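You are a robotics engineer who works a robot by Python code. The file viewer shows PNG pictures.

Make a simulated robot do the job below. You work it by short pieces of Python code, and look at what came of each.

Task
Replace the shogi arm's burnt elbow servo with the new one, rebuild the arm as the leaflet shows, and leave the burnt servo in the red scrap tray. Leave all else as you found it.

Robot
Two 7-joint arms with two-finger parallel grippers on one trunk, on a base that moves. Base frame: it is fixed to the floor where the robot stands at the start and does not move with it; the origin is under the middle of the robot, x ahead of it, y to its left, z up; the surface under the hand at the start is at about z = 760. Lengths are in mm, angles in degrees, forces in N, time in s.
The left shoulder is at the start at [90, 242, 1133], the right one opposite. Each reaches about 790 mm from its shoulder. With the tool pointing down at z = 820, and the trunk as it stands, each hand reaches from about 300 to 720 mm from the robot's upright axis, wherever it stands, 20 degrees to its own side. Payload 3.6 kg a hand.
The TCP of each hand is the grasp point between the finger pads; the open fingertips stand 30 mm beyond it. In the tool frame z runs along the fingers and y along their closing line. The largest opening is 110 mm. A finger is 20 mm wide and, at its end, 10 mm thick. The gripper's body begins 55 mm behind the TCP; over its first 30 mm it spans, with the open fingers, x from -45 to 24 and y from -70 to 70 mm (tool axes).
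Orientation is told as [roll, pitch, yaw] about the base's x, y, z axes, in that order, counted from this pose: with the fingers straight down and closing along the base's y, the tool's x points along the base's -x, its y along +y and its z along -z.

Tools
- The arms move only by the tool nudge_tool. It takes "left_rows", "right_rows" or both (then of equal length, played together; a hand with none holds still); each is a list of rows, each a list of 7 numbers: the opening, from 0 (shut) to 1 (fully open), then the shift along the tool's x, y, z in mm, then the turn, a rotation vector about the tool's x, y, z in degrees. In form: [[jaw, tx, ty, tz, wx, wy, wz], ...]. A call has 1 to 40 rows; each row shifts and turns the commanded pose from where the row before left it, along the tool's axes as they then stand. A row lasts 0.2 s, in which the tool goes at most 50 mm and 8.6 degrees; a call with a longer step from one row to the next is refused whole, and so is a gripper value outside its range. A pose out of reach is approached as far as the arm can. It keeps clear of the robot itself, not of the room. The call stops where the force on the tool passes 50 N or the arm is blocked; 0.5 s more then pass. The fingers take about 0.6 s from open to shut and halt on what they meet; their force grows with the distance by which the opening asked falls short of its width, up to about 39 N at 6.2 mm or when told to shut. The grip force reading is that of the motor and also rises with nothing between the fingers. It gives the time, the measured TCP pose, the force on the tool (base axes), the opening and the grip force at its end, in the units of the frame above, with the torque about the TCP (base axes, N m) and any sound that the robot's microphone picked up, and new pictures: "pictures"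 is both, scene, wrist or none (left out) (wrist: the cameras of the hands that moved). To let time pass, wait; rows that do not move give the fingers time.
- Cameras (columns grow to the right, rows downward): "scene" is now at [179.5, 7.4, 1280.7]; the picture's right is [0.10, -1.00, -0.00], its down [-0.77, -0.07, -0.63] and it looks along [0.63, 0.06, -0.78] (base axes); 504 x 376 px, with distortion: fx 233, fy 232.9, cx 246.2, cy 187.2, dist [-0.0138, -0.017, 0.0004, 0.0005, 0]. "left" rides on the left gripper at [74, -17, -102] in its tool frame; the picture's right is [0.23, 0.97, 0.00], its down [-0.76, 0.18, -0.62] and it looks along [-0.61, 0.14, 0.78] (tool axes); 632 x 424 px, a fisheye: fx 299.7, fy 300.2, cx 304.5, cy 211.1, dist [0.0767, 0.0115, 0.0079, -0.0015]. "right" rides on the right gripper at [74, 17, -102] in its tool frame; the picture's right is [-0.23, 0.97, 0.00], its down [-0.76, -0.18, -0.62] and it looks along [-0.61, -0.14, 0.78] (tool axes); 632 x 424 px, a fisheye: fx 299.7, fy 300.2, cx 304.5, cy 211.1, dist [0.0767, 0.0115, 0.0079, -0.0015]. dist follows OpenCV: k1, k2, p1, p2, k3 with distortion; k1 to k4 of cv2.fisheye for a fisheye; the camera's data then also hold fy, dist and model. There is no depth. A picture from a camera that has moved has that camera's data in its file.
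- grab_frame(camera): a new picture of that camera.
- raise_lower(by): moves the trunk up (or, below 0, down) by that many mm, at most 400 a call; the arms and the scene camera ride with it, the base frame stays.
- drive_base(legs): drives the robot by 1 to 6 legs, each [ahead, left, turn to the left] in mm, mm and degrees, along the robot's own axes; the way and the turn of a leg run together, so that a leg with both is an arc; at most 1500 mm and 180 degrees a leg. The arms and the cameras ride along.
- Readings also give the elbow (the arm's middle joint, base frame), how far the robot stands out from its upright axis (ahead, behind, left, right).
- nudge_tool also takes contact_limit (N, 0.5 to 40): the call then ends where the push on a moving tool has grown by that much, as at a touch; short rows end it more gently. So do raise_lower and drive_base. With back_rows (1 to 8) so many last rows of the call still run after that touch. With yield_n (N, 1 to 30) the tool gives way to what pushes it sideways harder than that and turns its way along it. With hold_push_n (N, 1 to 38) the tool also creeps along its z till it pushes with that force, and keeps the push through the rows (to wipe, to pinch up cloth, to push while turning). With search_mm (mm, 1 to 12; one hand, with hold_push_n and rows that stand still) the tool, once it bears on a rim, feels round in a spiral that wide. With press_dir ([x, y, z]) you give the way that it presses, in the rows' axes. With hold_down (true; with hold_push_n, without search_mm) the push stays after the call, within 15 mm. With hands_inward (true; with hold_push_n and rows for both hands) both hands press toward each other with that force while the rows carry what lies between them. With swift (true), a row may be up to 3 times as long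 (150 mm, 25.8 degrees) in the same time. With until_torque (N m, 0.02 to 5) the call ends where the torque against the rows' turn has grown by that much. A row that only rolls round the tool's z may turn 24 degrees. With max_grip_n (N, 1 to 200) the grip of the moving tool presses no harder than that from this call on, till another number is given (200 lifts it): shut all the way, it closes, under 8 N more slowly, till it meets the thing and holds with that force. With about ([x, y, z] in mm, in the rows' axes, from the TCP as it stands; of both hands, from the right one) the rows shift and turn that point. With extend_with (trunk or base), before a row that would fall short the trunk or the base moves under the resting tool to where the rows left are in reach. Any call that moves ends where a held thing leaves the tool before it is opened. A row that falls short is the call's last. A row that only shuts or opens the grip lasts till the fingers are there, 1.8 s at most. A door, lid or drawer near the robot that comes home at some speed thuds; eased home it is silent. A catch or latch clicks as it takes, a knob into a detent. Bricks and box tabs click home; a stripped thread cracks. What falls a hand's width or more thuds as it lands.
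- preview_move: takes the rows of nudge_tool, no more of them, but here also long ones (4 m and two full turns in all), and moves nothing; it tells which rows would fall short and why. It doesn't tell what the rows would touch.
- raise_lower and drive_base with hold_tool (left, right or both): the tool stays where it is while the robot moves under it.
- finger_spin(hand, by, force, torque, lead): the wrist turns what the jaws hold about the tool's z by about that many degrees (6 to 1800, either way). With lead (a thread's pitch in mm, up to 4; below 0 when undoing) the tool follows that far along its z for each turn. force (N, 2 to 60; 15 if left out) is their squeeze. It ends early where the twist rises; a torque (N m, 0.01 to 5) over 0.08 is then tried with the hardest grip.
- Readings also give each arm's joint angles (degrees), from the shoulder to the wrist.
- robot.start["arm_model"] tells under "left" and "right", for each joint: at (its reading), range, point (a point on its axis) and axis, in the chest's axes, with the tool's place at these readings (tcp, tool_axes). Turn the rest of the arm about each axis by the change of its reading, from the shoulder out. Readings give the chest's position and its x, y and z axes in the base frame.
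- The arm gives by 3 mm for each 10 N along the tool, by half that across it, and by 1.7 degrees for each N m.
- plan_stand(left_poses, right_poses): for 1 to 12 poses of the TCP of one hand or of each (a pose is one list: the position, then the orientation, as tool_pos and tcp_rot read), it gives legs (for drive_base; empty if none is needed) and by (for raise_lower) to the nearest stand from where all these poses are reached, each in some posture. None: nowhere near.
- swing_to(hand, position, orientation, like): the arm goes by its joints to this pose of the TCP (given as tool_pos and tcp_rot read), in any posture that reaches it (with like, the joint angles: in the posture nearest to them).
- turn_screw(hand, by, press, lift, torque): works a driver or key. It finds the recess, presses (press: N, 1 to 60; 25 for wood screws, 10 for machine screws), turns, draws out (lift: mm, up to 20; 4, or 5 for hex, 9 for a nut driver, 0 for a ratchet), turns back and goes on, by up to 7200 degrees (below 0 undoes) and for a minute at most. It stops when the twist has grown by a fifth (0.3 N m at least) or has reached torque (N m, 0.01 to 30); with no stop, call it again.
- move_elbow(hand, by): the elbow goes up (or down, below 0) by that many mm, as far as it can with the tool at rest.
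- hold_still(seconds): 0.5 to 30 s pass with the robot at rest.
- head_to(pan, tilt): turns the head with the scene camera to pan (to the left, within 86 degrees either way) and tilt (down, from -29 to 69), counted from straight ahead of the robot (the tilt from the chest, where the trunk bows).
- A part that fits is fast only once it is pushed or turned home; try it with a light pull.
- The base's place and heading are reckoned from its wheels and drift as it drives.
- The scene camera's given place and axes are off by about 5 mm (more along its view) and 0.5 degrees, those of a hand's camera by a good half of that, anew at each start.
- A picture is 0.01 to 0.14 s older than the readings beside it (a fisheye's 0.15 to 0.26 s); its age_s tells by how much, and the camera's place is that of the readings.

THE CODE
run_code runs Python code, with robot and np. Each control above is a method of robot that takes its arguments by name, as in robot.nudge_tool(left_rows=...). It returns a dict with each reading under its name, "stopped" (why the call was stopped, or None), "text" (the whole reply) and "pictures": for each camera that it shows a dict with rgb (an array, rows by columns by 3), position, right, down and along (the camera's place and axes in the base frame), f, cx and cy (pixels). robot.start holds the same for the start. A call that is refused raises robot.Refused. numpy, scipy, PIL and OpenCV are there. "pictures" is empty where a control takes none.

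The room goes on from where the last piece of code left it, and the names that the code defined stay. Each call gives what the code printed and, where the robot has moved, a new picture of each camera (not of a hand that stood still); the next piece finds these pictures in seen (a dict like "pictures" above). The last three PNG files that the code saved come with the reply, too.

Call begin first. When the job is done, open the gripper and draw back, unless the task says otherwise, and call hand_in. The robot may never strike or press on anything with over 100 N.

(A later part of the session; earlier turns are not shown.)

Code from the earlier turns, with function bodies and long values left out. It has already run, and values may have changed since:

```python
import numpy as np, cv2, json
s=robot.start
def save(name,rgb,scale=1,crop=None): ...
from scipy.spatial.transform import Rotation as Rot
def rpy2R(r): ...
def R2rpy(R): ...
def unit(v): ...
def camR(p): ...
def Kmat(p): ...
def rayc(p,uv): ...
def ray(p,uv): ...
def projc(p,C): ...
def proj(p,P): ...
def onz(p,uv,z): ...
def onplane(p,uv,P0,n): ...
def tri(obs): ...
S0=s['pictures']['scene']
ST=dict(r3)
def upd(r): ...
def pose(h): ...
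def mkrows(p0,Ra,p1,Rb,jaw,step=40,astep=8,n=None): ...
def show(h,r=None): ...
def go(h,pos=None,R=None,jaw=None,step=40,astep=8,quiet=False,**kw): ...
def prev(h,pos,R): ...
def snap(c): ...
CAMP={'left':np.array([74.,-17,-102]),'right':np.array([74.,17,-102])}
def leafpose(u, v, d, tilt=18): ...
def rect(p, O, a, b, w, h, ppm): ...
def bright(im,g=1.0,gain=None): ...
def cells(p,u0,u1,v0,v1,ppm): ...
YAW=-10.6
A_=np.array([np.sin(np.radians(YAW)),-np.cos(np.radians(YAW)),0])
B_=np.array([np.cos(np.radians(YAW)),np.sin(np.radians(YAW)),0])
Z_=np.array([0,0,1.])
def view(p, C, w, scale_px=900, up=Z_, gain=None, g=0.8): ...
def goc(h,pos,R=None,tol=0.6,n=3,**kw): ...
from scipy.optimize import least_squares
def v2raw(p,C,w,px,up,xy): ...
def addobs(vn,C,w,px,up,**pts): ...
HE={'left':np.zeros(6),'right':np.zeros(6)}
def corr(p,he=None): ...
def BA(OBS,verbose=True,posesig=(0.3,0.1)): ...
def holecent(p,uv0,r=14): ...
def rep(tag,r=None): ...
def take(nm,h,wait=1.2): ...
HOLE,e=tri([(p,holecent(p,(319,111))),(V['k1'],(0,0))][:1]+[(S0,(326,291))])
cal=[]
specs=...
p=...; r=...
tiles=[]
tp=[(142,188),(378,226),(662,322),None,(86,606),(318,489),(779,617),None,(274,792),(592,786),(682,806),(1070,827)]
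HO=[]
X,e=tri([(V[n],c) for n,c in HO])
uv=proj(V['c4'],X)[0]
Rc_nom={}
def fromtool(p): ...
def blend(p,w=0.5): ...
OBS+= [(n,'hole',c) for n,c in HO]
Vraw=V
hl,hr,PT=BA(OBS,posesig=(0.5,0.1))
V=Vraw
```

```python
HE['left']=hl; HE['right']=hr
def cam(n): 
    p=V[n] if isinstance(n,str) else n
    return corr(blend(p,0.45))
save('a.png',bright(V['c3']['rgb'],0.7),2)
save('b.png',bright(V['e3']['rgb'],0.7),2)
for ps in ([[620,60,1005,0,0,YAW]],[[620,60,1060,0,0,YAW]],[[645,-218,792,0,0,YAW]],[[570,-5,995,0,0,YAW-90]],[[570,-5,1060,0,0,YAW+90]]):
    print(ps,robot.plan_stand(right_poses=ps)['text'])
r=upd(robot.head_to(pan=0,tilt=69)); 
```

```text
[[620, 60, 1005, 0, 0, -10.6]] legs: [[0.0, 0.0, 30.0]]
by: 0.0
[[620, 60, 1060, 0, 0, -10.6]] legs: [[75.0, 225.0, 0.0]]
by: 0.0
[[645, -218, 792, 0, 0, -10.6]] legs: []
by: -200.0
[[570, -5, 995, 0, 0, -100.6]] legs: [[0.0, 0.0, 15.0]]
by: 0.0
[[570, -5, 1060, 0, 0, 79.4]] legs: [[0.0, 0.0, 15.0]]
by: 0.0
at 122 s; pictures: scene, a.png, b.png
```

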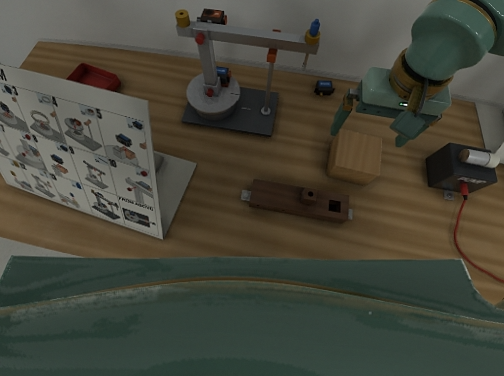

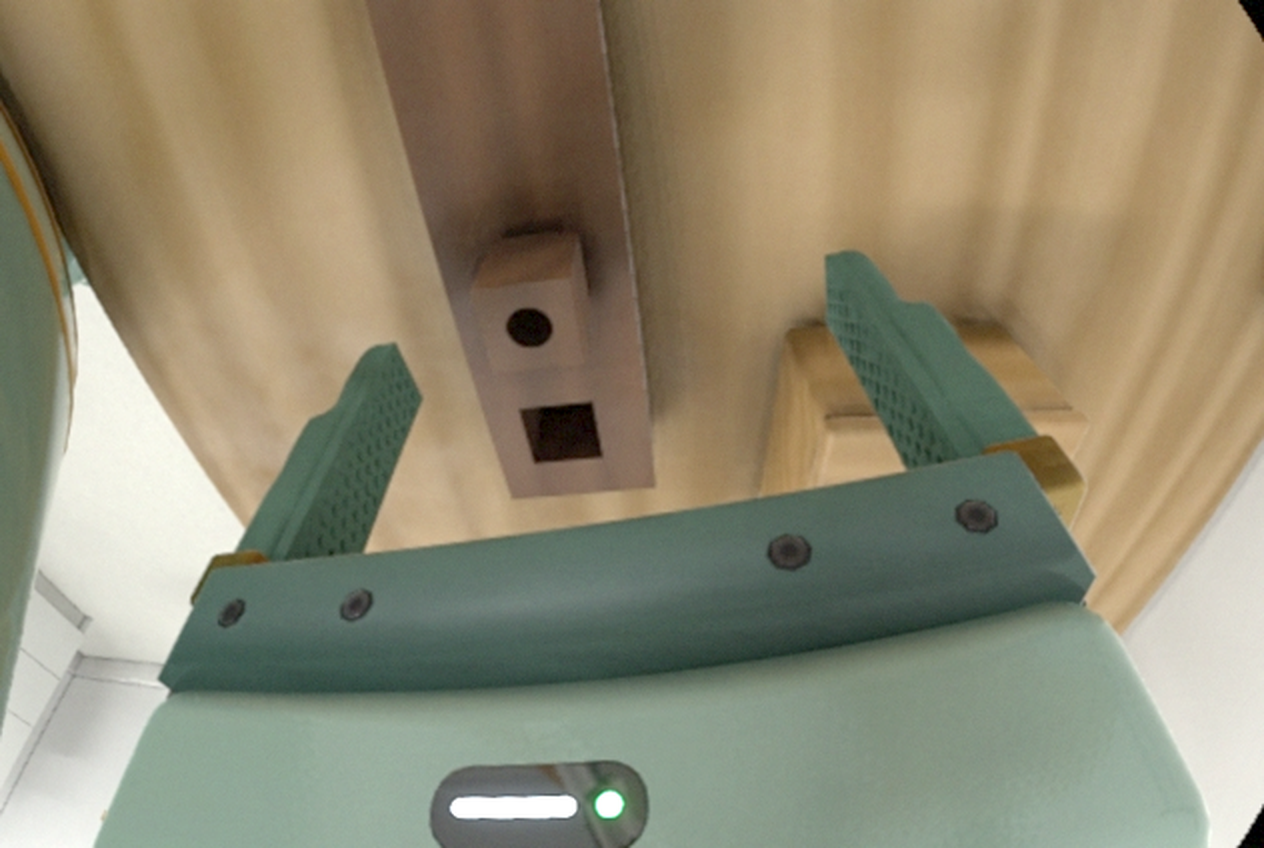

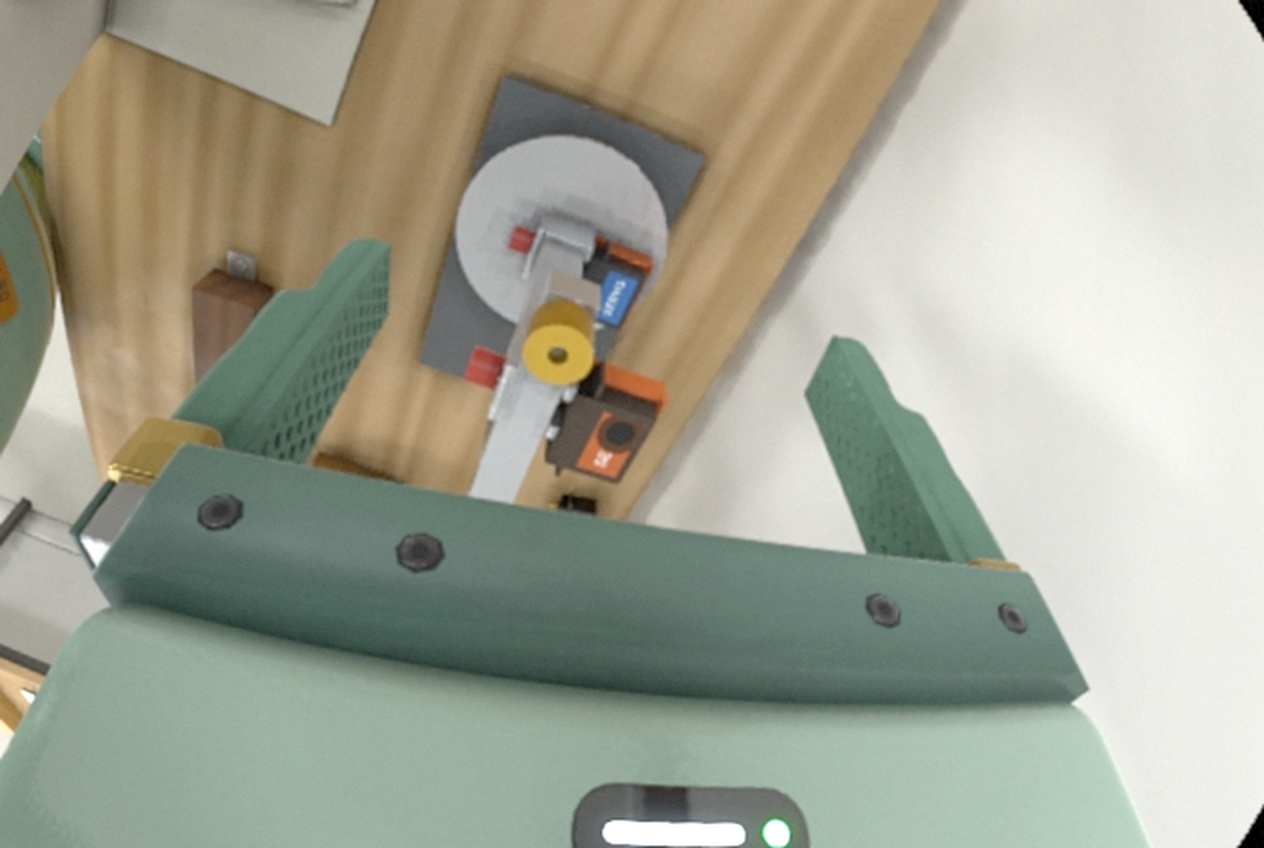

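```python
AM=s['arm_model']
def fk(h,q,full=False):
    m=AM[h]; Rr=np.eye(3); t=np.zeros(3); pts=[]
    for i in range(7):
        ax=unit(m['axis'][i]); pt=np.array(m['point'][i]); pts.append(Rr@pt+t)
        Ri=Rot.from_rotvec(ax*np.radians(q[i]-m['at'][i])).as_matrix()
        t=Rr@(pt-Ri@pt)+t; Rr=Rr@Ri
    P=Rr@np.array(m['tcp'])+t; Rt=Rr@np.array(m['tool_axes']).T
    return (P,Rt,pts) if full else (P,Rt)
def chest(): return np.array(ST['chest position'],float),np.array(ST['chest axes'],float).T
def ik(h,P,R,q0,ch=None,reg=0.02):
    c,Rc=chest() if ch is None else ch
    Pc=Rc.T@(np.array(P,float)-c); Rt=Rc.T@R; lim=np.array(AM[h]['range'])
    q0=np.clip(q0,lim[:,0]+1e-3,lim[:,1]-1e-3)
    def res(q):
        p_,R_=fk(h,q); return np.r_[p_-Pc,np.degrees(Rot.from_matrix(R_.T@Rt).as_rotvec())*4,(q-q0)*reg]
    so=least_squares(res,q0,bounds=(lim[:,0],lim[:,1])); return so.x,np.linalg.norm(so.fun[:6])
c,Rc=chest()
for h in('left','right'):
    P,Rt=fk(h,ST[h+'_joint angles']); print(h,Rc@P+c,ST[h+'_tool_pos'],R2rpy(Rc@Rt))
qa=np.array([126.,40,-110,110,-110,100,-122]); qb=np.array([126.,40,-110,110,70,-100,58])
poses={'elb':([620,60,1005],YAW),'elbUp':([620,60,1060],YAW),'new':([645,-218,795],YAW+5),'fore-':([570,-5,995],YAW-90),'fore-up':([570,-5,1060],YAW-90),'fore+':([570,-5,1060],YAW+90),'cube-':([400,-260,850],YAW-90),'cube+':([400,-260,850],YAW+90)}
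for sh in ([0,0,0],[19,100,0],[28,150,0],[37,200,0]):
    print('shift',sh)
    for n,(P,y) in poses.items():
        o=[ik('right',P,rpy2R([0,0,y]),q0,(c+np.array(sh),Rc)) for q0 in(qa,qb)]
        print('  ',n,[(q.round(0).astype(int).tolist(),round(e,1)) for q,e in o])
```

```text
left [ 554.5  259.1 1146.5] [556.1, 259.3, 1146.7] [  0.3   0.  -30.7]
right [ 398.1 -229.7  929.6] [399.2, -228.8, 929.9] [ -0.   -0.1 -10.9]
shift [0, 0, 0]
   elb [([107, -23, -95, 13, -119, 113, -170], np.float64(10.2)), ([106, -23, -87, 13, 128, -114, 85], np.float64(10.2))]
   elbUp [([115, -23, -113, 14, -98, 115, -172], np.float64(15.9)), ([112, -23, -87, 12, 134, -120, 88], np.float64(15.8))]
   new [([95, 16, -119, 43, -93, 77, -172], np.float64(0.5)), ([86, 18, -91, 42, 111, -90, 57], np.float64(0.0))]
   fore- [([112, 4, -100, 64, -109, 105, -54], np.float64(0.0)), ([128, -4, -132, 64, 161, -82, 172], np.float64(0.0))]
   fore-up [([119, 2, -101, 60, -105, 111, -60], np.float64(0.0)), ([133, -2, -129, 63, 164, -89, 172], np.float64(11.8))]
   fore+ [([144, 5, -130, 103, -90, 50, -172], np.float64(130.5)), ([112, 3, -87, 60, 140, -122, 20], np.float64(0.0))]
   cube- [([99, 61, -109, 125, -129, 88, -39], np.float64(0.0)), ([129, 48, -147, 120, 111, -57, 172], np.float64(25.1))]
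   cube+ [([126, 39, -147, 133, -132, 60, -172], np.float64(58.8)), ([105, 59, -116, 125, 103, -83, 12], np.float64(0.0))]
shift [19, 100, 0]
   elb [([115, 5, -106, 57, -102, 103, -152], np.float64(0.0)), ([111, 5, -99, 57, 138, -108, 95], np.float64(0.0))]
   elbUp [([120, 3, -106, 53, -101, 110, -158], np.float64(0.0)), ([117, 4, -99, 53, 145, -115, 97], np.float64(0.0))]
   new [([99, 30, -124, 55, -90, 70, -172], np.float64(8.2)), ([86, 32, -94, 51, 113, -87, 51], np.float64(0.0))]
   fore- [([113, 23, -101, 83, -110, 104, -53], np.float64(0.0)), ([133, 14, -132, 83, 150, -78, 172], np.float64(0.0))]
   fore-up [([121, 22, -101, 80, -106, 110, -58], np.float64(0.0)), ([139, 13, -130, 80, 159, -87, 172], np.float64(0.0))]
   fore+ [([153, 11, -144, 116, -90, 39, -172], np.float64(128.0)), ([116, 22, -93, 80, 142, -117, 18], np.float64(0.0))]
   cube- [([108, 78, -119, 124, -126, 85, -56], np.float64(0.0)), ([119, 76, -131, 124, 103, -81, 172], np.float64(0.0))]
   cube+ [([120, 53, -147, 135, -148, 72, -172], np.float64(115.3)), ([110, 78, -121, 124, 103, -84, -7], np.float64(0.0))]
shift [28, 150, 0]
   elb [([116, 14, -107, 68, -102, 101, -151], np.float64(0.0)), ([114, 15, -103, 68, 138, -104, 94], np.float64(0.0))]
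   elbUp [([122, 13, -107, 64, -101, 108, -156], np.float64(0.0)), ([120, 14, -103, 64, 146, -110, 95], np.float64(0.0))]
   new [([101, 36, -127, 60, -90, 67, -172], np.float64(17.0)), ([86, 37, -94, 51, 114, -86, 45], np.float64(0.0))]
   fore- [([115, 31, -102, 90, -110, 103, -55], np.float64(0.0)), ([133, 23, -131, 90, 145, -79, 172], np.float64(0.0))]
   fore-up [([122, 30, -102, 87, -107, 110, -60], np.float64(0.0)), ([140, 22, -130, 87, 154, -88, 172], np.float64(0.0))]
   fore+ [([155, 16, -147, 120, -95, 40, -172], np.float64(129.7)), ([117, 31, -95, 87, 143, -116, 15], np.float64(0.0))]
   cube- [([112, 85, -122, 121, -125, 85, -67], np.float64(0.0)), ([114, 85, -125, 121, 104, -85, 162], np.float64(0.0))]
   cube+ [([116, 61, -147, 133, -157, 73, -172], np.float64(146.0)), ([112, 85, -122, 121, 104, -85, -18], np.float64(0.0))]
shift [37, 200, 0]
   elb [([118, 23, -108, 76, -103, 100, -151], np.float64(0.0)), ([117, 23, -106, 76, 138, -102, 92], np.float64(0.0))]
   elbUp [([124, 22, -108, 72, -101, 107, -157], np.float64(0.0)), ([123, 22, -106, 72, 146, -108, 92], np.float64(0.0))]
   new [([103, 41, -131, 62, -90, 63, -172], np.float64(28.0)), ([85, 41, -93, 48, 115, -86, 38], np.float64(0.0))]
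   fore- [([116, 39, -104, 94, -111, 103, -58], np.float64(0.0)), ([134, 32, -130, 94, 141, -82, 171], np.float64(0.0))]
   fore-up [([124, 38, -104, 91, -107, 110, -64], np.float64(0.0)), ([142, 30, -131, 91, 152, -89, 170], np.float64(0.0))]
   fore+ [([155, 24, -147, 124, -103, 47, -172], np.float64(136.3)), ([119, 39, -96, 91, 143, -116, 12], np.float64(0.0))]
   cube- [([114, 92, -122, 116, -124, 87, -79], np.float64(0.0)), ([113, 92, -122, 116, 106, -87, 152], np.float64(0.0))]
   cube+ [([110, 70, -147, 126, -164, 63, -172], np.float64(173.4)), ([114, 92, -123, 116, 106, -87, -28], np.float64(0.0))]
at 122 s; pictures: none, as the robot has not moved
```

```python
go('right',[385,-260,1120],rpy2R([0,0,YAW]))
go('right',[340,-400,1130],rpy2R([0,0,YAW]))
r=upd(robot.drive_base(legs=[[24,150,0]],contact_limit=10)); print(r['stopped'],ST['robot x, y, heading'],ST['right_tool_pos'],ST['left_tool_pos'],ST['right_joint angles'])
r=upd(robot.head_to(pan=-15,tilt=48))
P,R=pose('right')
q,e=ik('right',P,R,qb); print(q,e)
try:
    r=upd(robot.swing_to(hand='right',position=[float(x) for x in P],orientation=[0,0,YAW],like=[float(x) for x in q])); print(r['text'])
except robot.Refused as ex_: print('refused',ex_)
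```

```text
right t 123.3 pos [ 385.2 -260.  1118.8] rot [  0.1  -0.1 -10.7] F [ 0.3 -0.5 -0.9] T [0.03, 0.0, 0.0] gap 110.2 gf 0.0 | stopped: None
   > right joints allow a turn about the tool's z of: [320.0, -20.0]
right t 124.5 pos [ 354.3 -355.3 1128.4] rot [  0.1  -0.1 -10.8] F [ 0.1 -0.1 -0.6] T [-0.03, 0.02, 0.04] gap 110.2 gf 0.0 | stopped: None
   > right hand out of reach, approached as far as the arm can: row 3 (row 3: joint 1, 7 at its end (1 is at the shoulder); short by 11.0 mm and 0.0 degrees)
   > right joints allow a turn about the tool's z of: [350.0, 0.0]
None [23.7, 149.0, 0.2] [380.3, -203.5, 1127.4] [580.4, 409.6, 1146.7] [167.4, 74.4, -125.6, 122.2, -111.1, 134.4, -172.5]
[ 170.    73.7 -130.   122.8  164.  -129.4  103.2] 9.251592314503661
t: 136.0
left_tool_pos: [580.3, 409.6, 1146.6]
left_tcp_rot: [0.1, 0.0, -30.5]
left_force: [0.0, 0.2, 0.2]
left_torque: [0.01, 0.02, 0.0]
left_finger_gap: 110.1
left_grip_force: 0.1
left_joint angles: [124.4, 38.5, -88.9, 76.3, 158.5, -140.4, 64.1]
left_elbow: [356.1, 563.2, 1236.8]
right_tool_pos: [379.7, -206.6, 1126.7]
right_tcp_rot: [-0.2, 0.0, -10.5]
right_force: [-0.5, 0.4, -0.3]
right_torque: [-0.02, 0.01, 0.01]
right_finger_gap: 110.2
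right_grip_force: 0.1
right_joint angles: [17.2, 126.1, 11.9, 122.0, 161.7, -102.9, 74.8]
right_elbow: [123.9, -341.2, 1322.3]
trunk travel left (down, up): [-251.0, 512.0]
robot x, y, heading: [23.7, 148.9, 0.2]
stands out: [607.0, 295.0, 479.0, 569.0]
chest position: [95.9, 149.5, 1136.1]
chest axes: [[0.9804, 0.0, -0.1968], [-0.0001, 1.0, 0.0], [0.1968, 0.0, 0.9804]]
head pan, tilt: [-15.1, 47.9]
at 136 s; pictures: scene, right, left
```

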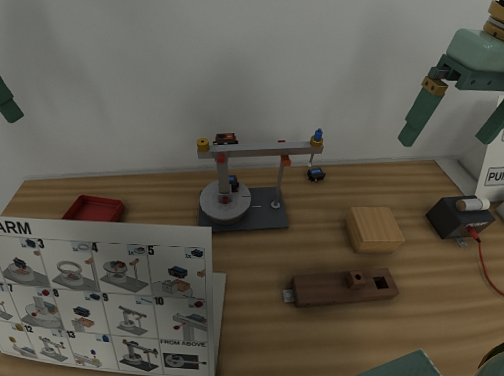

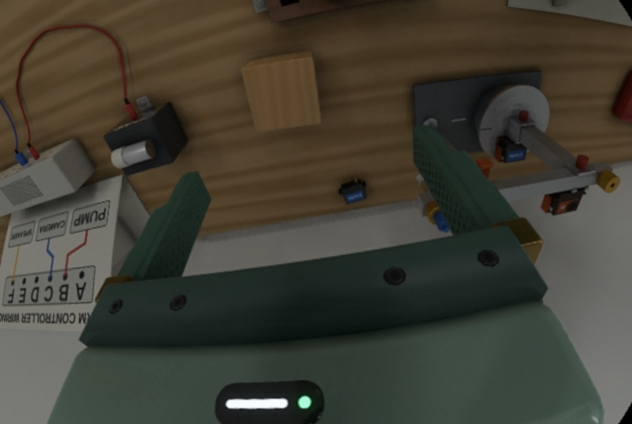

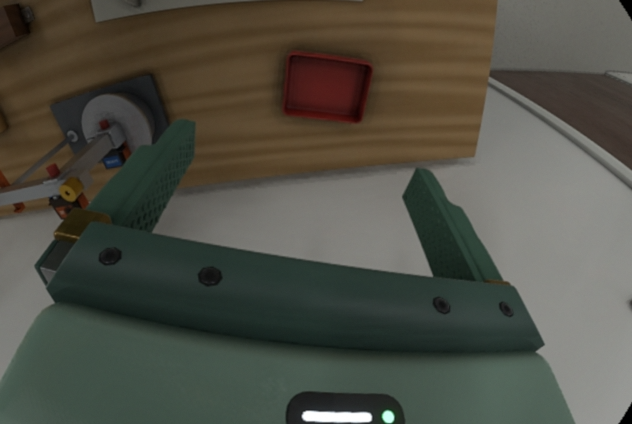

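```python
P=np.array([470,-230,1090.]); R=rpy2R([0,0,YAW+20])
q,e=ik('right',P,R,np.array([125.,50,-105,110,140,-105,60])); print(q,e)
q2,e=ik('right',P,R,np.array(ST['right_joint angles'])); print(q2,e)
prev('right',P,R);
prev('right',[570,-5,1100],rpy2R([0,0,YAW+90]));
prev('right',[620,60,1100],rpy2R([0,0,YAW]));
```

```text
[ 141.6   68.8 -111.9  105.9  152.9 -126.9   71.8] 0.006106001105374997
[ -7.7 125.9  23.6 105.9 152.8 -98.2  47.5] 0.006679969772298284
every row is in reach
right hand would fall short: row 12 (row 12: joint 2 at its end (1 is at the shoulder); short by 22.0 mm and 7.0 degrees; another posture of the arm reaches the last pose; with extend_with the robot looks for a place from which the rows are in reach)
right hand would fall short: row 6, 7, 8 (row 6: joint 2 at its end (1 is at the shoulder); short by 15.0 mm and 0.0 degrees; another posture of the arm reaches the last pose; with extend_with the robot looks for a place from which the rows are in reach)
at 136 s; pictures: scene
```

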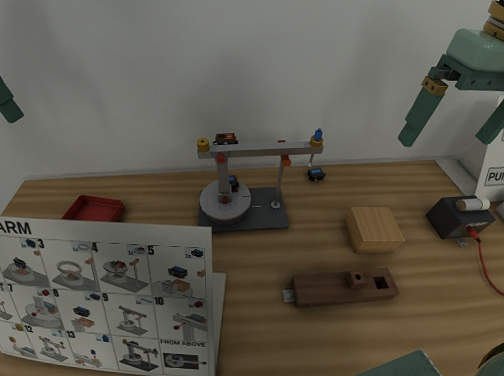

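```python
P=np.array([440,-250,1100.]); R=rpy2R([0,0,YAW+20])
q,e=ik('right',P,R,np.array([125.,60,-105,110,140,-105,60])); print(q,e)
q0=np.array(ST['right_joint angles']); c,Rc=chest()
for a in np.linspace(0,1,6):
    p_,R_,pts=fk('right',q0+(q-q0)*a,True); print(Rc@p_+c,Rc@pts[3]+c)
r=upd(robot.swing_to(hand='right',position=[float(x) for x in P],orientation=[0,0,YAW+20],like=[float(x) for x in q])); show('right',r); print(ST['right_joint angles'],ST['right_elbow'])
prev('right',[570,-5,1080],rpy2R([0,0,YAW+90]));
prev('right',[620,60,1080],rpy2R([0,0,YAW]));
prev('right',[645,-218,795],rpy2R([0,0,YAW]));
```

```text
[ 145.6   74.6 -111.6  109.5  158.3 -134.9   76.2] 0.009599157677240707
[ 379.9 -206.7 1127.2] [ 123.9 -340.7 1323. ]
[ 358.3 -269.4 1117.5] [  71.1 -375.9 1258. ]
[ 359.5 -285.6 1085.7] [  71.7 -397.5 1187.7]
[ 384.9 -269.7 1063.9] [ 114.  -405.2 1146.2]
[ 416.9 -248.7 1067.9] [ 168.2 -400.3 1152. ]
[ 440. -250. 1100.] [ 200.4 -385.7 1200.9]
right t 140.7 pos [ 440.8 -249.8 1100.6] rot [0.2 0.3 9.4] F [ 0.2 -0.1 -0.3] T [-0.01, 0.01, -0.03] gap 110.2 gf 0.0 | stopped: None
[100.9, 74.7, -65.4, 109.7, 162.2, -150.8, 90.4] [212.7, -385.3, 1170.2]
every row is in reach
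every row is in reach
every row is in reach
at 141 s; pictures: scene, right
```

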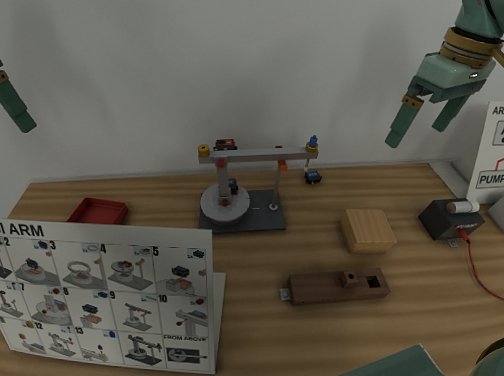

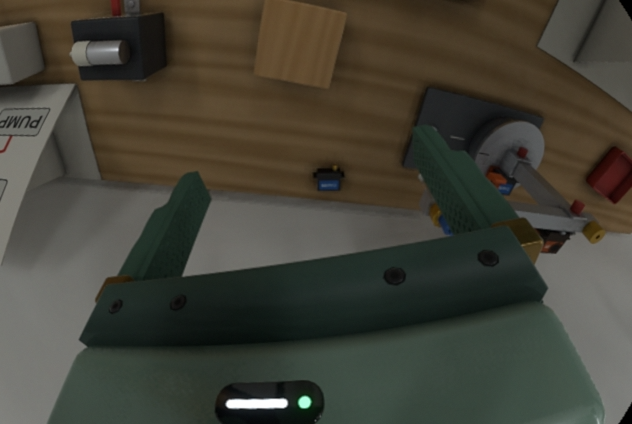

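```python
def toolest(p,w=0.55):
    # tool pose from the mean of the tool reading and the camera's place
    P,Rm=p['tool']; Rcam=camR(p)@Rc_nom[p['hand']].T
    Rn=Rot.from_matrix([Rm,Rcam]).mean().as_matrix()
    return (1-w)*P+w*(np.array(p['position'])-Rcam@CAMP[p['hand']]),Rn
def short(r):
    for l in r['text'].split('\n'):
        if 'short' in l or 'out of reach' in l or 'sound' in l or 'heard' in l: print('   >',l)
def mv(h,pos,rpy=None,**kw):
    R=None if rpy is None else (rpy2R(rpy) if np.ndim(rpy)==1 else rpy)
    r=go(h,pos,R,quiet=True,**kw); short(r)
    assert not r['stopped'],r['stopped']
    return r
mv('right',[520,-120,1110],[0,0,YAW+20])
G=[]
for n,P,o in [('r1',[590,60,1070],[0,0,YAW]),('r2',[630,70,1050],[0,0,YAW]),('r3',[600,50,1060],[0,0,YAW+45]),('r4',[600,60,1055],[0,0,YAW+90]),('r5',[590,10,1045],[0,-25,YAW+90]),('r6',[590,0,1085],[0,0,YAW+90]),('r7',[555,-110,1085],[0,0,YAW+90])]:
    mv('right',P,o); take(n,'right'); G.append(n); print(n,*toolest(V[n])[:1],R2rpy(toolest(V[n])[1]),ST['right_force'])
mv('right',[470,-230,1100],[0,0,YAW+45])
def top(n,C,w,ppm,a=None,b=None,h=None,**kw):
    a=A_ if a is None else a; b=B_ if b is None else b; h=w if h is None else h
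    return bright(rect(cam(n),np.array(C)-a*w/2-b*h/2,a,b,w,h,ppm),0.8,**kw)
save('a.png',np.vstack([np.hstack([top(n,[600,75,983],110,4.5) for n in G[i:i+3]]) for i in (0,3)]))
```

```text
r1 [ 590.    59.3 1072.5] [ -0.2  -0.5 -10.7] [-0.7, -0.4, -0.4]
r2 [ 631.1   70.3 1050.3] [ -0.1   0.1 -10.6] [0.1, 0.5, -1.2]
r3 [ 602.9   50.5 1059.5] [ 0.4 -0.2 34.4] [-0.4, 0.1, 0.5]
r4 [ 600.3   59.2 1056.2] [ 0.3  0.2 79.6] [0.3, 0.3, 0.3]
r5 [ 590.7    9.3 1046.3] [ -0.1 -25.1  79.5] [-0.3, 0.5, 0.3]
r6 [ 590.2    0.5 1085.9] [-0.2  0.  79. ] [-0.7, -0.4, 0.3]
r7 [ 556.1 -111.1 1086.5] [-0.1  0.  79.5] [0.5, -0.4, -0.2]
at 162 s; pictures: scene, right, a.png
```

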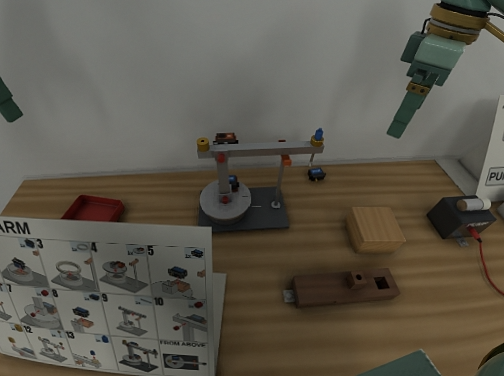

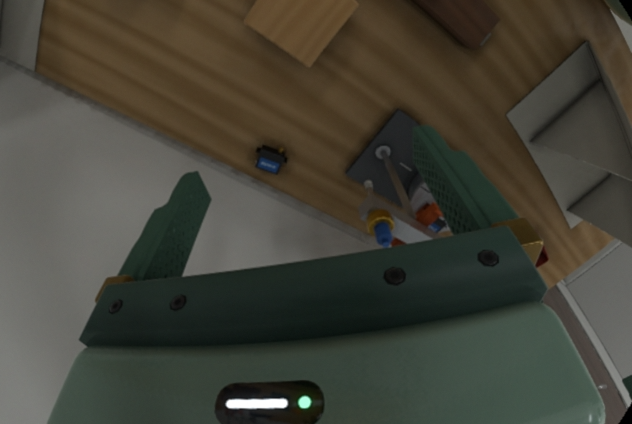

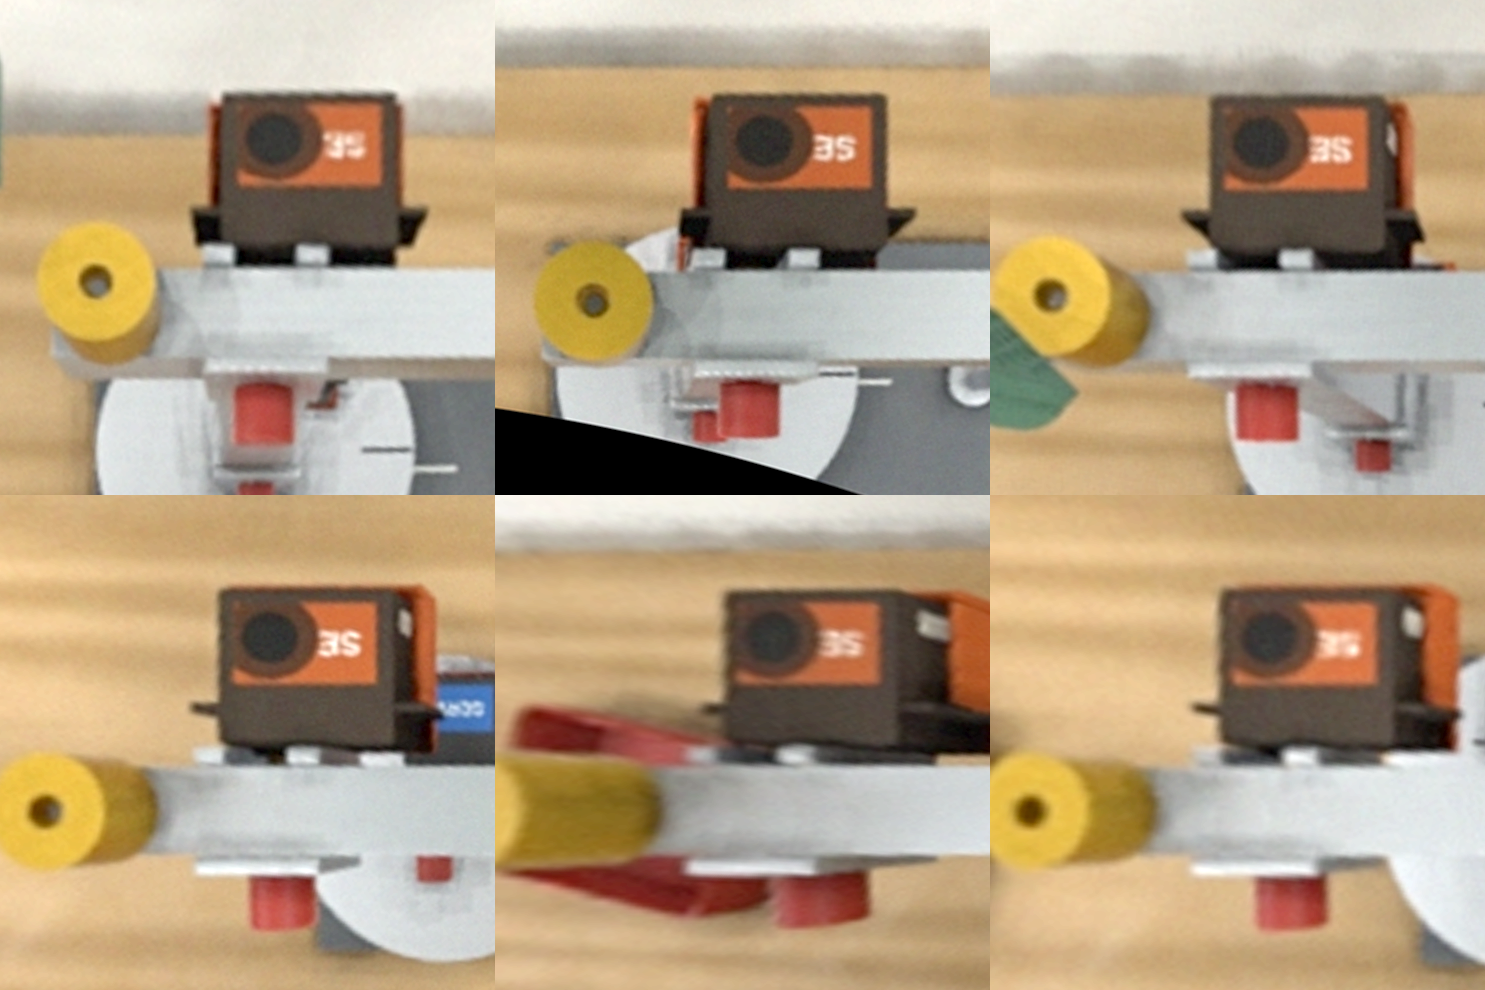

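```python
GL=[]
mv('left',[580,200,1110],[0,0,YAW-20])
for n,P,o in [('l1',[600,80,1065],[0,0,YAW]),('l2',[635,75,1050],[0,0,YAW]),('l3',[610,85,1055],[0,0,YAW-45]),('l4',[605,85,1050],[0,0,YAW-90]),('l5',[610,120,1050],[0,-25,YAW-80]),('l6',[570,80,1060],[0,-22,YAW]),('l7',[575,70,1075],[0,0,YAW+15])]:
    mv('left',P,o); take(n,'left'); GL.append(n); print(n,*toolest(V[n])[:1],R2rpy(toolest(V[n])[1]),ST['left_force'],ST['left_elbow'])
def gray(im): return im.astype(np.float32).sum(2)
def track(ref,names,C,w,h,ppm=6,sr=5):
    C=np.array(C,float); out={}
    def patch(n,w,h): return rect(cam(n),C-A_*w/2-B_*h/2,A_,B_,w,h,ppm).astype(np.float32)
    T=patch(ref,w,h)
    for n in names:
        I=patch(n,w+2*sr,h+2*sr); m=cv2.matchTemplate(I,T,cv2.TM_CCOEFF_NORMED)
        y,x=np.unravel_index(m.argmax(),m.shape)
        if not(0<x<m.shape[1]-1 and 0<y<m.shape[0]-1): continue
        dx=x+0.5*(m[y,x-1]-m[y,x+1])/(m[y,x-1]-2*m[y,x]+m[y,x+1]); dy=y+0.5*(m[y-1,x]-m[y+1,x])/(m[y-1,x]-2*m[y,x]+m[y+1,x])
        da=dx/ppm-sr; db=-(dy/ppm-sr)
        out[n]=(proj(cam(n),C+A_*da+B_*db)[0],da,db,m.max())
    return out
O_=np.array([600,75,983.])
def M(a,b,z): return np.array([O_[0],O_[1],0])+A_*a+B_*b+Z_*z
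def ab(P): d=np.array(P)-O_; return np.array([d@A_,d@B_,P[2]])
OB2=[]
for k,C,w,h in (('burn2',M(5.6,23.5,983),17,15),('se2',M(22.5,21,983),17,19)):
    tr=track('r2',G[:6]+GL,C,w,h)
    print(k,{n:(round(v[1],1),round(v[2],1),round(float(v[3]),2)) for n,v in tr.items()})
    OB2+=[(n,k,v[0]) for n,v in tr.items() if v[3]>0.8]
save('a.png',np.vstack([np.hstack([top(n,[600,75,983],110,4.5) for n in GL[i:i+3]]) for i in (0,3)]))
save('b.png',np.vstack([np.hstack([top(n,M(-33,-16,1001),40,6) for n in (G[:4]+G[5:6]+['r7']+GL[:4]+GL[5:])[i:i+6]]) for i in (0,6)]))
```

```text
l1 [ 598.3   78.7 1064.7] [ -0.1  -0.3 -10.7] [-0.3, 0.9, -0.5] [402.9, 290.2, 1211.2]
   > left hand out of reach, approached as far as the arm can: row 2 (row 2: joint 2 at its end (1 is at the shoulder); short by 22.0 mm and 0.0 degrees)
l2 [ 616.5   78.3 1056.8] [ -0.2  -0.  -10.6] [0.1, 0.8, 0.4] [385.5, 244.3, 1197.4]
l3 [ 610.5   86.1 1057.5] [ -0.2  -0.1 -55.5] [0.5, 0.5, -0.4] [398.2, 278.5, 1191.0]
l4 [ 604.9   84.8 1047.9] [  -0.1    0.3 -100.9] [-0.6, 0.4, -0.4] [407.9, 285.0, 1175.1]
l5 [ 609.8  118.7 1051.2] [  0.  -25.  -90.5] [-0.3, -0.6, 0.3] [427.8, 408.8, 1135.7]
l6 [ 569.4   79.1 1059.3] [  0.2 -22.6 -10.7] [0.5, 0.7, -0.2] [414.6, 371.3, 1226.0]
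l7 [ 576.7   70.8 1075.3] [-0.   0.4  4.3] [0.4, 0.2, 0.6] [396.0, 295.9, 1221.3]
burn2 {'r1': (np.float64(1.1), np.float64(0.6), 0.97), 'r2': (np.float64(0.0), np.float64(-0.0), 1.0), 'r3': (np.float64(0.4), np.float64(-0.3), 0.97), 'r4': (np.float64(0.2), np.float64(-0.1), 0.98), 'r5': (np.float64(1.6), np.float64(-0.2), 0.96), 'r6': (np.float64(2.1), np.float64(-0.2), 0.97), 'l1': (np.float64(1.5), np.float64(0.3), 0.98), 'l2': (np.float64(0.4), np.float64(-0.9), 0.98), 'l3': (np.float64(0.7), np.float64(-0.9), 0.97), 'l4': (np.float64(0.3), np.float64(-1.9), 0.98), 'l5': (np.float64(0.7), np.float64(-1.0), 0.97), 'l6': (np.float64(1.2), np.float64(-1.3), 0.96), 'l7': (np.float64(0.3), np.float64(0.3), 0.97)}
se2 {'r1': (np.float64(1.1), np.float64(0.6), 0.97), 'r2': (np.float64(0.0), np.float64(-0.0), 1.0), 'r3': (np.float64(0.3), np.float64(-0.3), 0.98), 'r4': (np.float64(-0.0), np.float64(-0.2), 0.98), 'r5': (np.float64(1.6), np.float64(-0.2), 0.98), 'r6': (np.float64(2.1), np.float64(-0.3), 0.97), 'l1': (np.float64(1.7), np.float64(0.3), 0.98), 'l2': (np.float64(0.5), np.float64(-0.9), 0.99), 'l3': (np.float64(1.0), np.float64(-0.9), 0.98), 'l4': (np.float64(0.5), np.float64(-1.9), 0.98), 'l5': (np.float64(1.0), np.float64(-0.9), 0.96), 'l6': (np.float64(1.3), np.float64(-1.4), 0.96), 'l7': (np.float64(0.3), np.float64(0.4), 0.98)}
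at 183 s; pictures: scene, left, a.png, b.png
```

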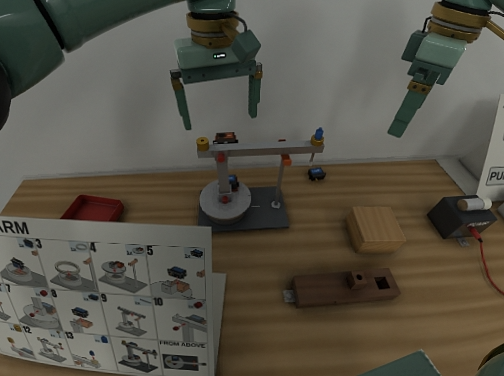

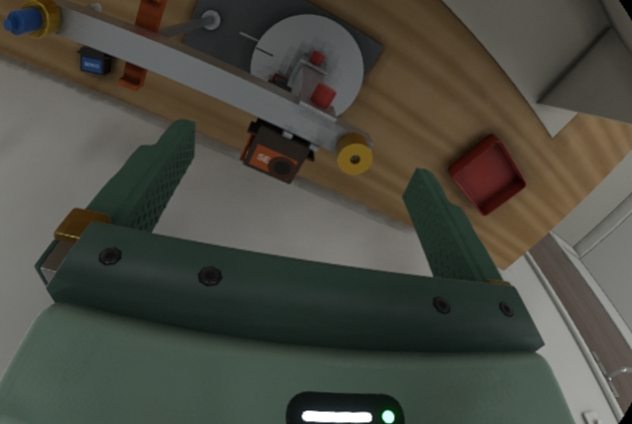

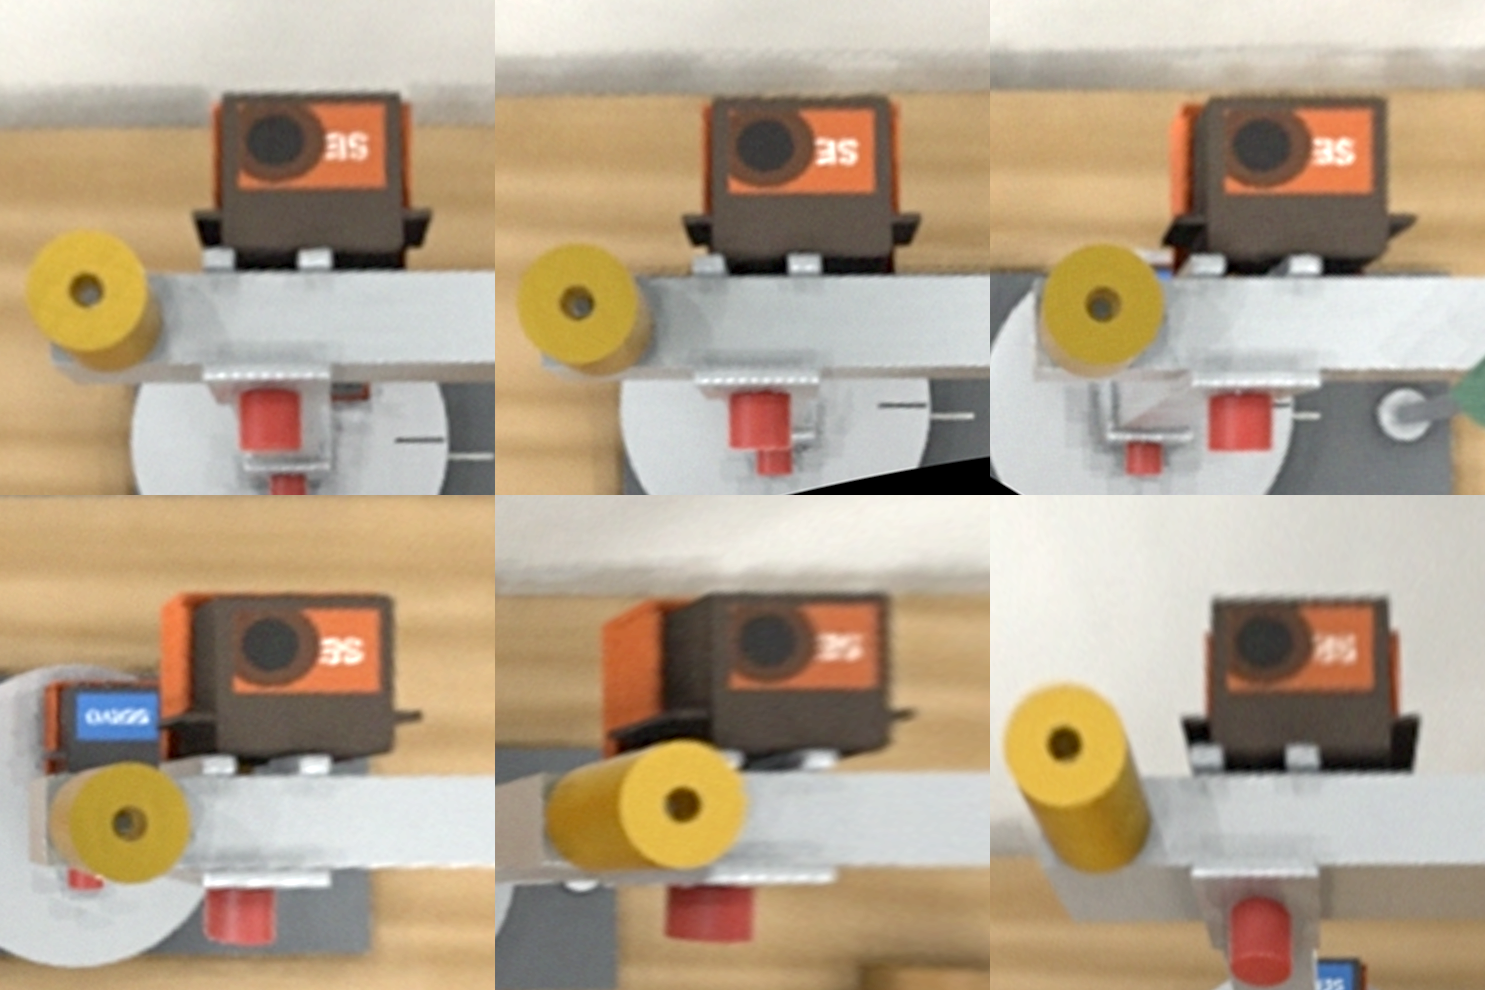

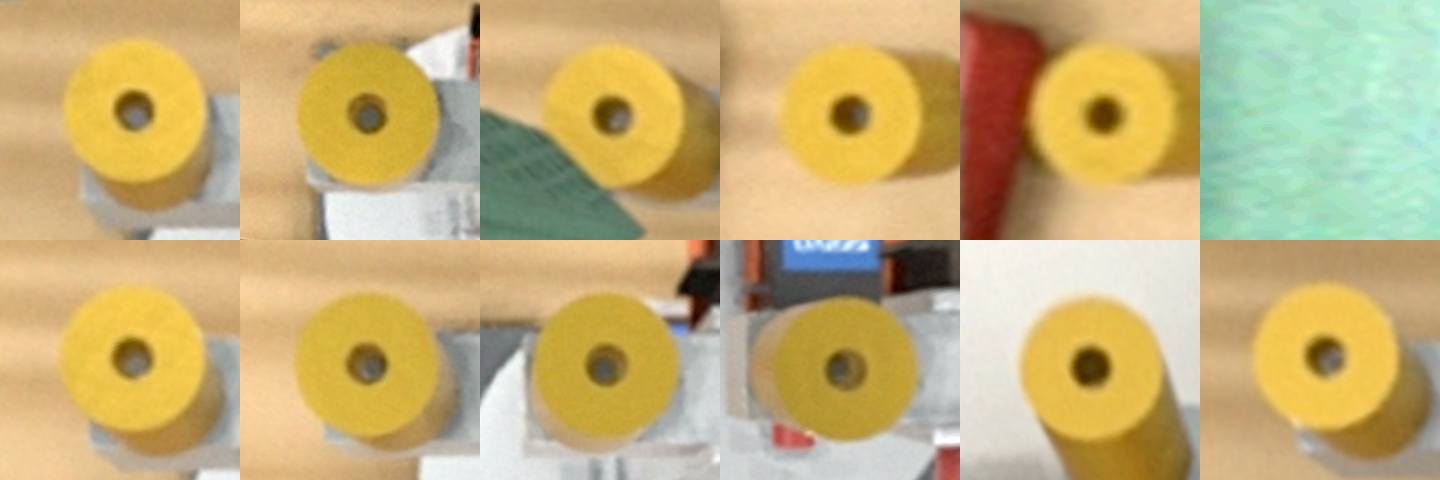

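```python
def topraw(n,C,w,ppm,xy,h=None):
    h=w if h is None else h
    return proj(cam(n),np.array(C)+A_*(xy[0]/ppm-w/2)+B_*(h/2-xy[1]/ppm))[0]
for n,xy in dict(r1=(135,110),r2=(127,114),r3=(133,116),r4=(130,115),r6=(143,116),l1=(132,118),l2=(126,124),l3=(126,125),l4=(126,129),l6=(131,127),l7=(126,117)).items():
    OB2.append((n,'wh2',topraw(n,M(-33,-16,1001),40,6,xy)))
for n,xy in dict(l2=(264.5,450),l3=(251,448),l4=(240,446),l5=(213.5,443),l6=(271,462),r2=(255,437),r3=(278,439),r4=(282,432),r5=(329,425),r6=(302,433)).items():
    OB2.append((n,'pinend',topraw(n,O_,110,4.5,xy)))
Vraw=V; V={n:blend(p,0.45) for n,p in Vraw.items()}
try: hl,hr,PT=BA(OBS+OB2,posesig=(0.5,0.1))
finally: V=Vraw
HE['left']=hl; HE['right']=hr
for k in ('burn2','se2','wh2','pinend'): print(k,ab(PT[k]))
def grid(im,C,w,ppm,h=None,step=10):
    h=w if h is None else h; im=im.copy(); c=ab(np.array(C,float))
    for a in np.arange(np.ceil((c[0]-w/2)/step)*step,c[0]+w/2,step):
        x=int(round((a-c[0]+w/2)*ppm)); cv2.line(im,(x,0),(x,12),(255,0,255),1); cv2.putText(im,'%d'%a,(x-10,26),0,0.45,(255,0,255),1)
        for b in np.arange(np.ceil((c[1]-h/2)/step)*step,c[1]+h/2,step):
            y=int(round((c[1]+h/2-b)*ppm)); cv2.circle(im,(x,y),1,(255,0,255),-1)
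    for b in np.arange(np.ceil((c[1]-h/2)/step)*step,c[1]+h/2,step):
        y=int(round((c[1]+h/2-b)*ppm)); cv2.putText(im,'%d'%b,(2,y+4),0,0.45,(255,0,255),1)
    return im
C=M(0,0,983)
avg=np.mean([top(n,C,110,10).astype(float) for n in ('r1','r2','r3','r4','l1','l2','l3','l4')],0).astype(np.uint8)
save('a.png',grid(avg,C,110,10))
C=M(85,-16,981)
save('b.png',np.vstack([grid(top(n,C,290,5,h=60),C,290,5,h=60) for n in ('r1','l7','r7','r2')]))
```

```text
L [-1.41, 2.68, 3.46, -0.4, 0.06, 0.07] [0.73, 0.99, 1.26, 0.23, 0.19, 0.17]
R [0.63, 0.61, -0.93, -0.22, 0.11, -0.36] [0.47, 0.81, 1.19, 0.19, 0.14, 0.16]
rms px 0.3333502477341771
aBFR [ 536.3 -133.9  961.7] [0.7 0.5 1.1]
aTFR [ 535.5 -134.1  980.6] [0.6 0.5 1.1]
bmO [566.1 -17.7 773.7] [1.1 0.7 2.7]
burn [621.5  66.9 982.7] [0.5 0.6 1.1]
burn2 [621.8  64.9 982.7] [0.3 0.3 0.9]
fkL [571.9  91.9 984.5] [0.5 0.5 1.3]
fkR [567.1  65.1 985. ] [0.5 0.6 1.1]
hole [ 311.8 -137.1  828.6] [0.3 0.3 0.9]
lFR [625.3  41.4 981.8] [0.5 0.7 1.2]
lNL [612.7  76.9 982.5] [0.5 0.6 1.2]
lNR [607.   45.  982.6] [0.5 0.7 1.3]
nip [ 547.3 -120.7 1017.3] [0.5 0.5 1.1]
pinend [557.3  79.6 972.3] [0.4 0.4 0.9]
sFL [ 658.5 -205.8  779.5] [1.9 1.4 5. ]
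sFR [ 656.1 -237.9  781.7] [1.9 1.7 4.9]
sNL [ 639.7 -204.2  778.6] [1.7 1.3 4.9]
sNR [ 638.4 -237.1  780. ] [1.7 1.7 4.9]
se2 [616.3  48.7 982.7] [0.3 0.3 0.9]
tmI [575.4  32.2 819.4] [1.1 1.1 4.3]
tmO [571.8  12.2 820.2] [1.1 1.2 4.2]
wh [ 589.9  110.2 1000.5] [0.4 0.5 1.1]
wh2 [ 590.6  109.2 1000.2] [0.4 0.4 0.9]
c0 [-0.07, 0.1, 0.04, -0.01, -0.01, -0.0]
c1 [-0.23, -0.14, -0.05, 0.01, -0.02, -0.01]
c10 [0.04, 0.5, 0.17, -0.05, 0.0, 0.01]
c11 [-0.15, 0.04, -0.01, -0.0, -0.02, -0.01]
c12 [-0.19, -0.01, -0.03, 0.0, -0.01, -0.0]
c2 [0.19, 0.1, 0.04, -0.01, 0.02, 0.0]
c3 [-0.01, -0.53, -0.06, 0.04, -0.0, 0.0]
c4 [-0.26, 0.19, 0.01, -0.02, -0.03, -0.0]
c5 [0.03, -0.14, -0.02, 0.01, 0.0, 0.0]
c6 [0.22, 0.11, 0.06, -0.01, 0.02, 0.01]
c7 [-0.39, -0.2, -0.04, 0.02, -0.03, -0.01]
c9 [0.34, -0.03, -0.05, 0.01, 0.03, 0.01]
e1 [0.11, 0.45, 0.22, -0.06, 0.03, 0.0]
e2 [-0.68, 0.21, -0.15, -0.01, -0.05, -0.03]
e3 [0.04, 0.1, -0.09, -0.01, 0.01, -0.0]
e4 [0.28, -0.5, 0.34, 0.05, 0.01, 0.04]
e5 [-0.21, 0.05, -0.09, -0.02, -0.03, 0.01]
e6 [-0.28, -0.69, -0.26, 0.07, -0.02, -0.03]
l1 [0.33, -0.19, 0.03, 0.03, 0.04, 0.02]
l2 [-0.63, 0.21, 0.28, -0.04, -0.05, -0.03]
l3 [0.03, 0.2, 0.14, -0.01, 0.01, 0.01]
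l4 [0.99, 0.07, 0.13, -0.04, 0.09, 0.01]
l5 [0.22, -0.12, -0.07, 0.02, 0.04, -0.01]
l6 [0.08, 0.32, -0.16, -0.05, -0.01, 0.02]
l7 [-0.32, -0.27, -0.14, 0.04, -0.05, -0.0]
n1 [-0.08, 0.13, 0.11, -0.01, -0.02, -0.0]
n2 [0.17, -0.41, 0.02, 0.04, 0.02, -0.02]
n3 [0.36, 0.13, -0.07, -0.04, 0.03, 0.0]
n4 [-0.14, 0.65, 0.12, -0.03, -0.02, -0.02]
r1 [0.27, -0.83, -0.39, 0.07, 0.04, -0.01]
r2 [-0.27, -0.14, 0.13, 0.01, -0.01, -0.02]
r3 [-0.06, -0.02, -0.44, 0.02, -0.01, 0.01]
r4 [-0.02, -0.34, 0.12, 0.03, -0.01, -0.02]
r5 [0.26, 0.27, -0.09, -0.03, 0.04, 0.03]
r6 [0.07, 0.46, 0.24, -0.08, 0.0, 0.01]
burn2 [  5.9  23.3 982.7]
se2 [ 22.9  20.8 982.7]
wh2 [ -31.8  -15.5 1000.2]
pinend [  3.3 -42.8 972.3]
at 183 s; pictures: a.png, b.png
```

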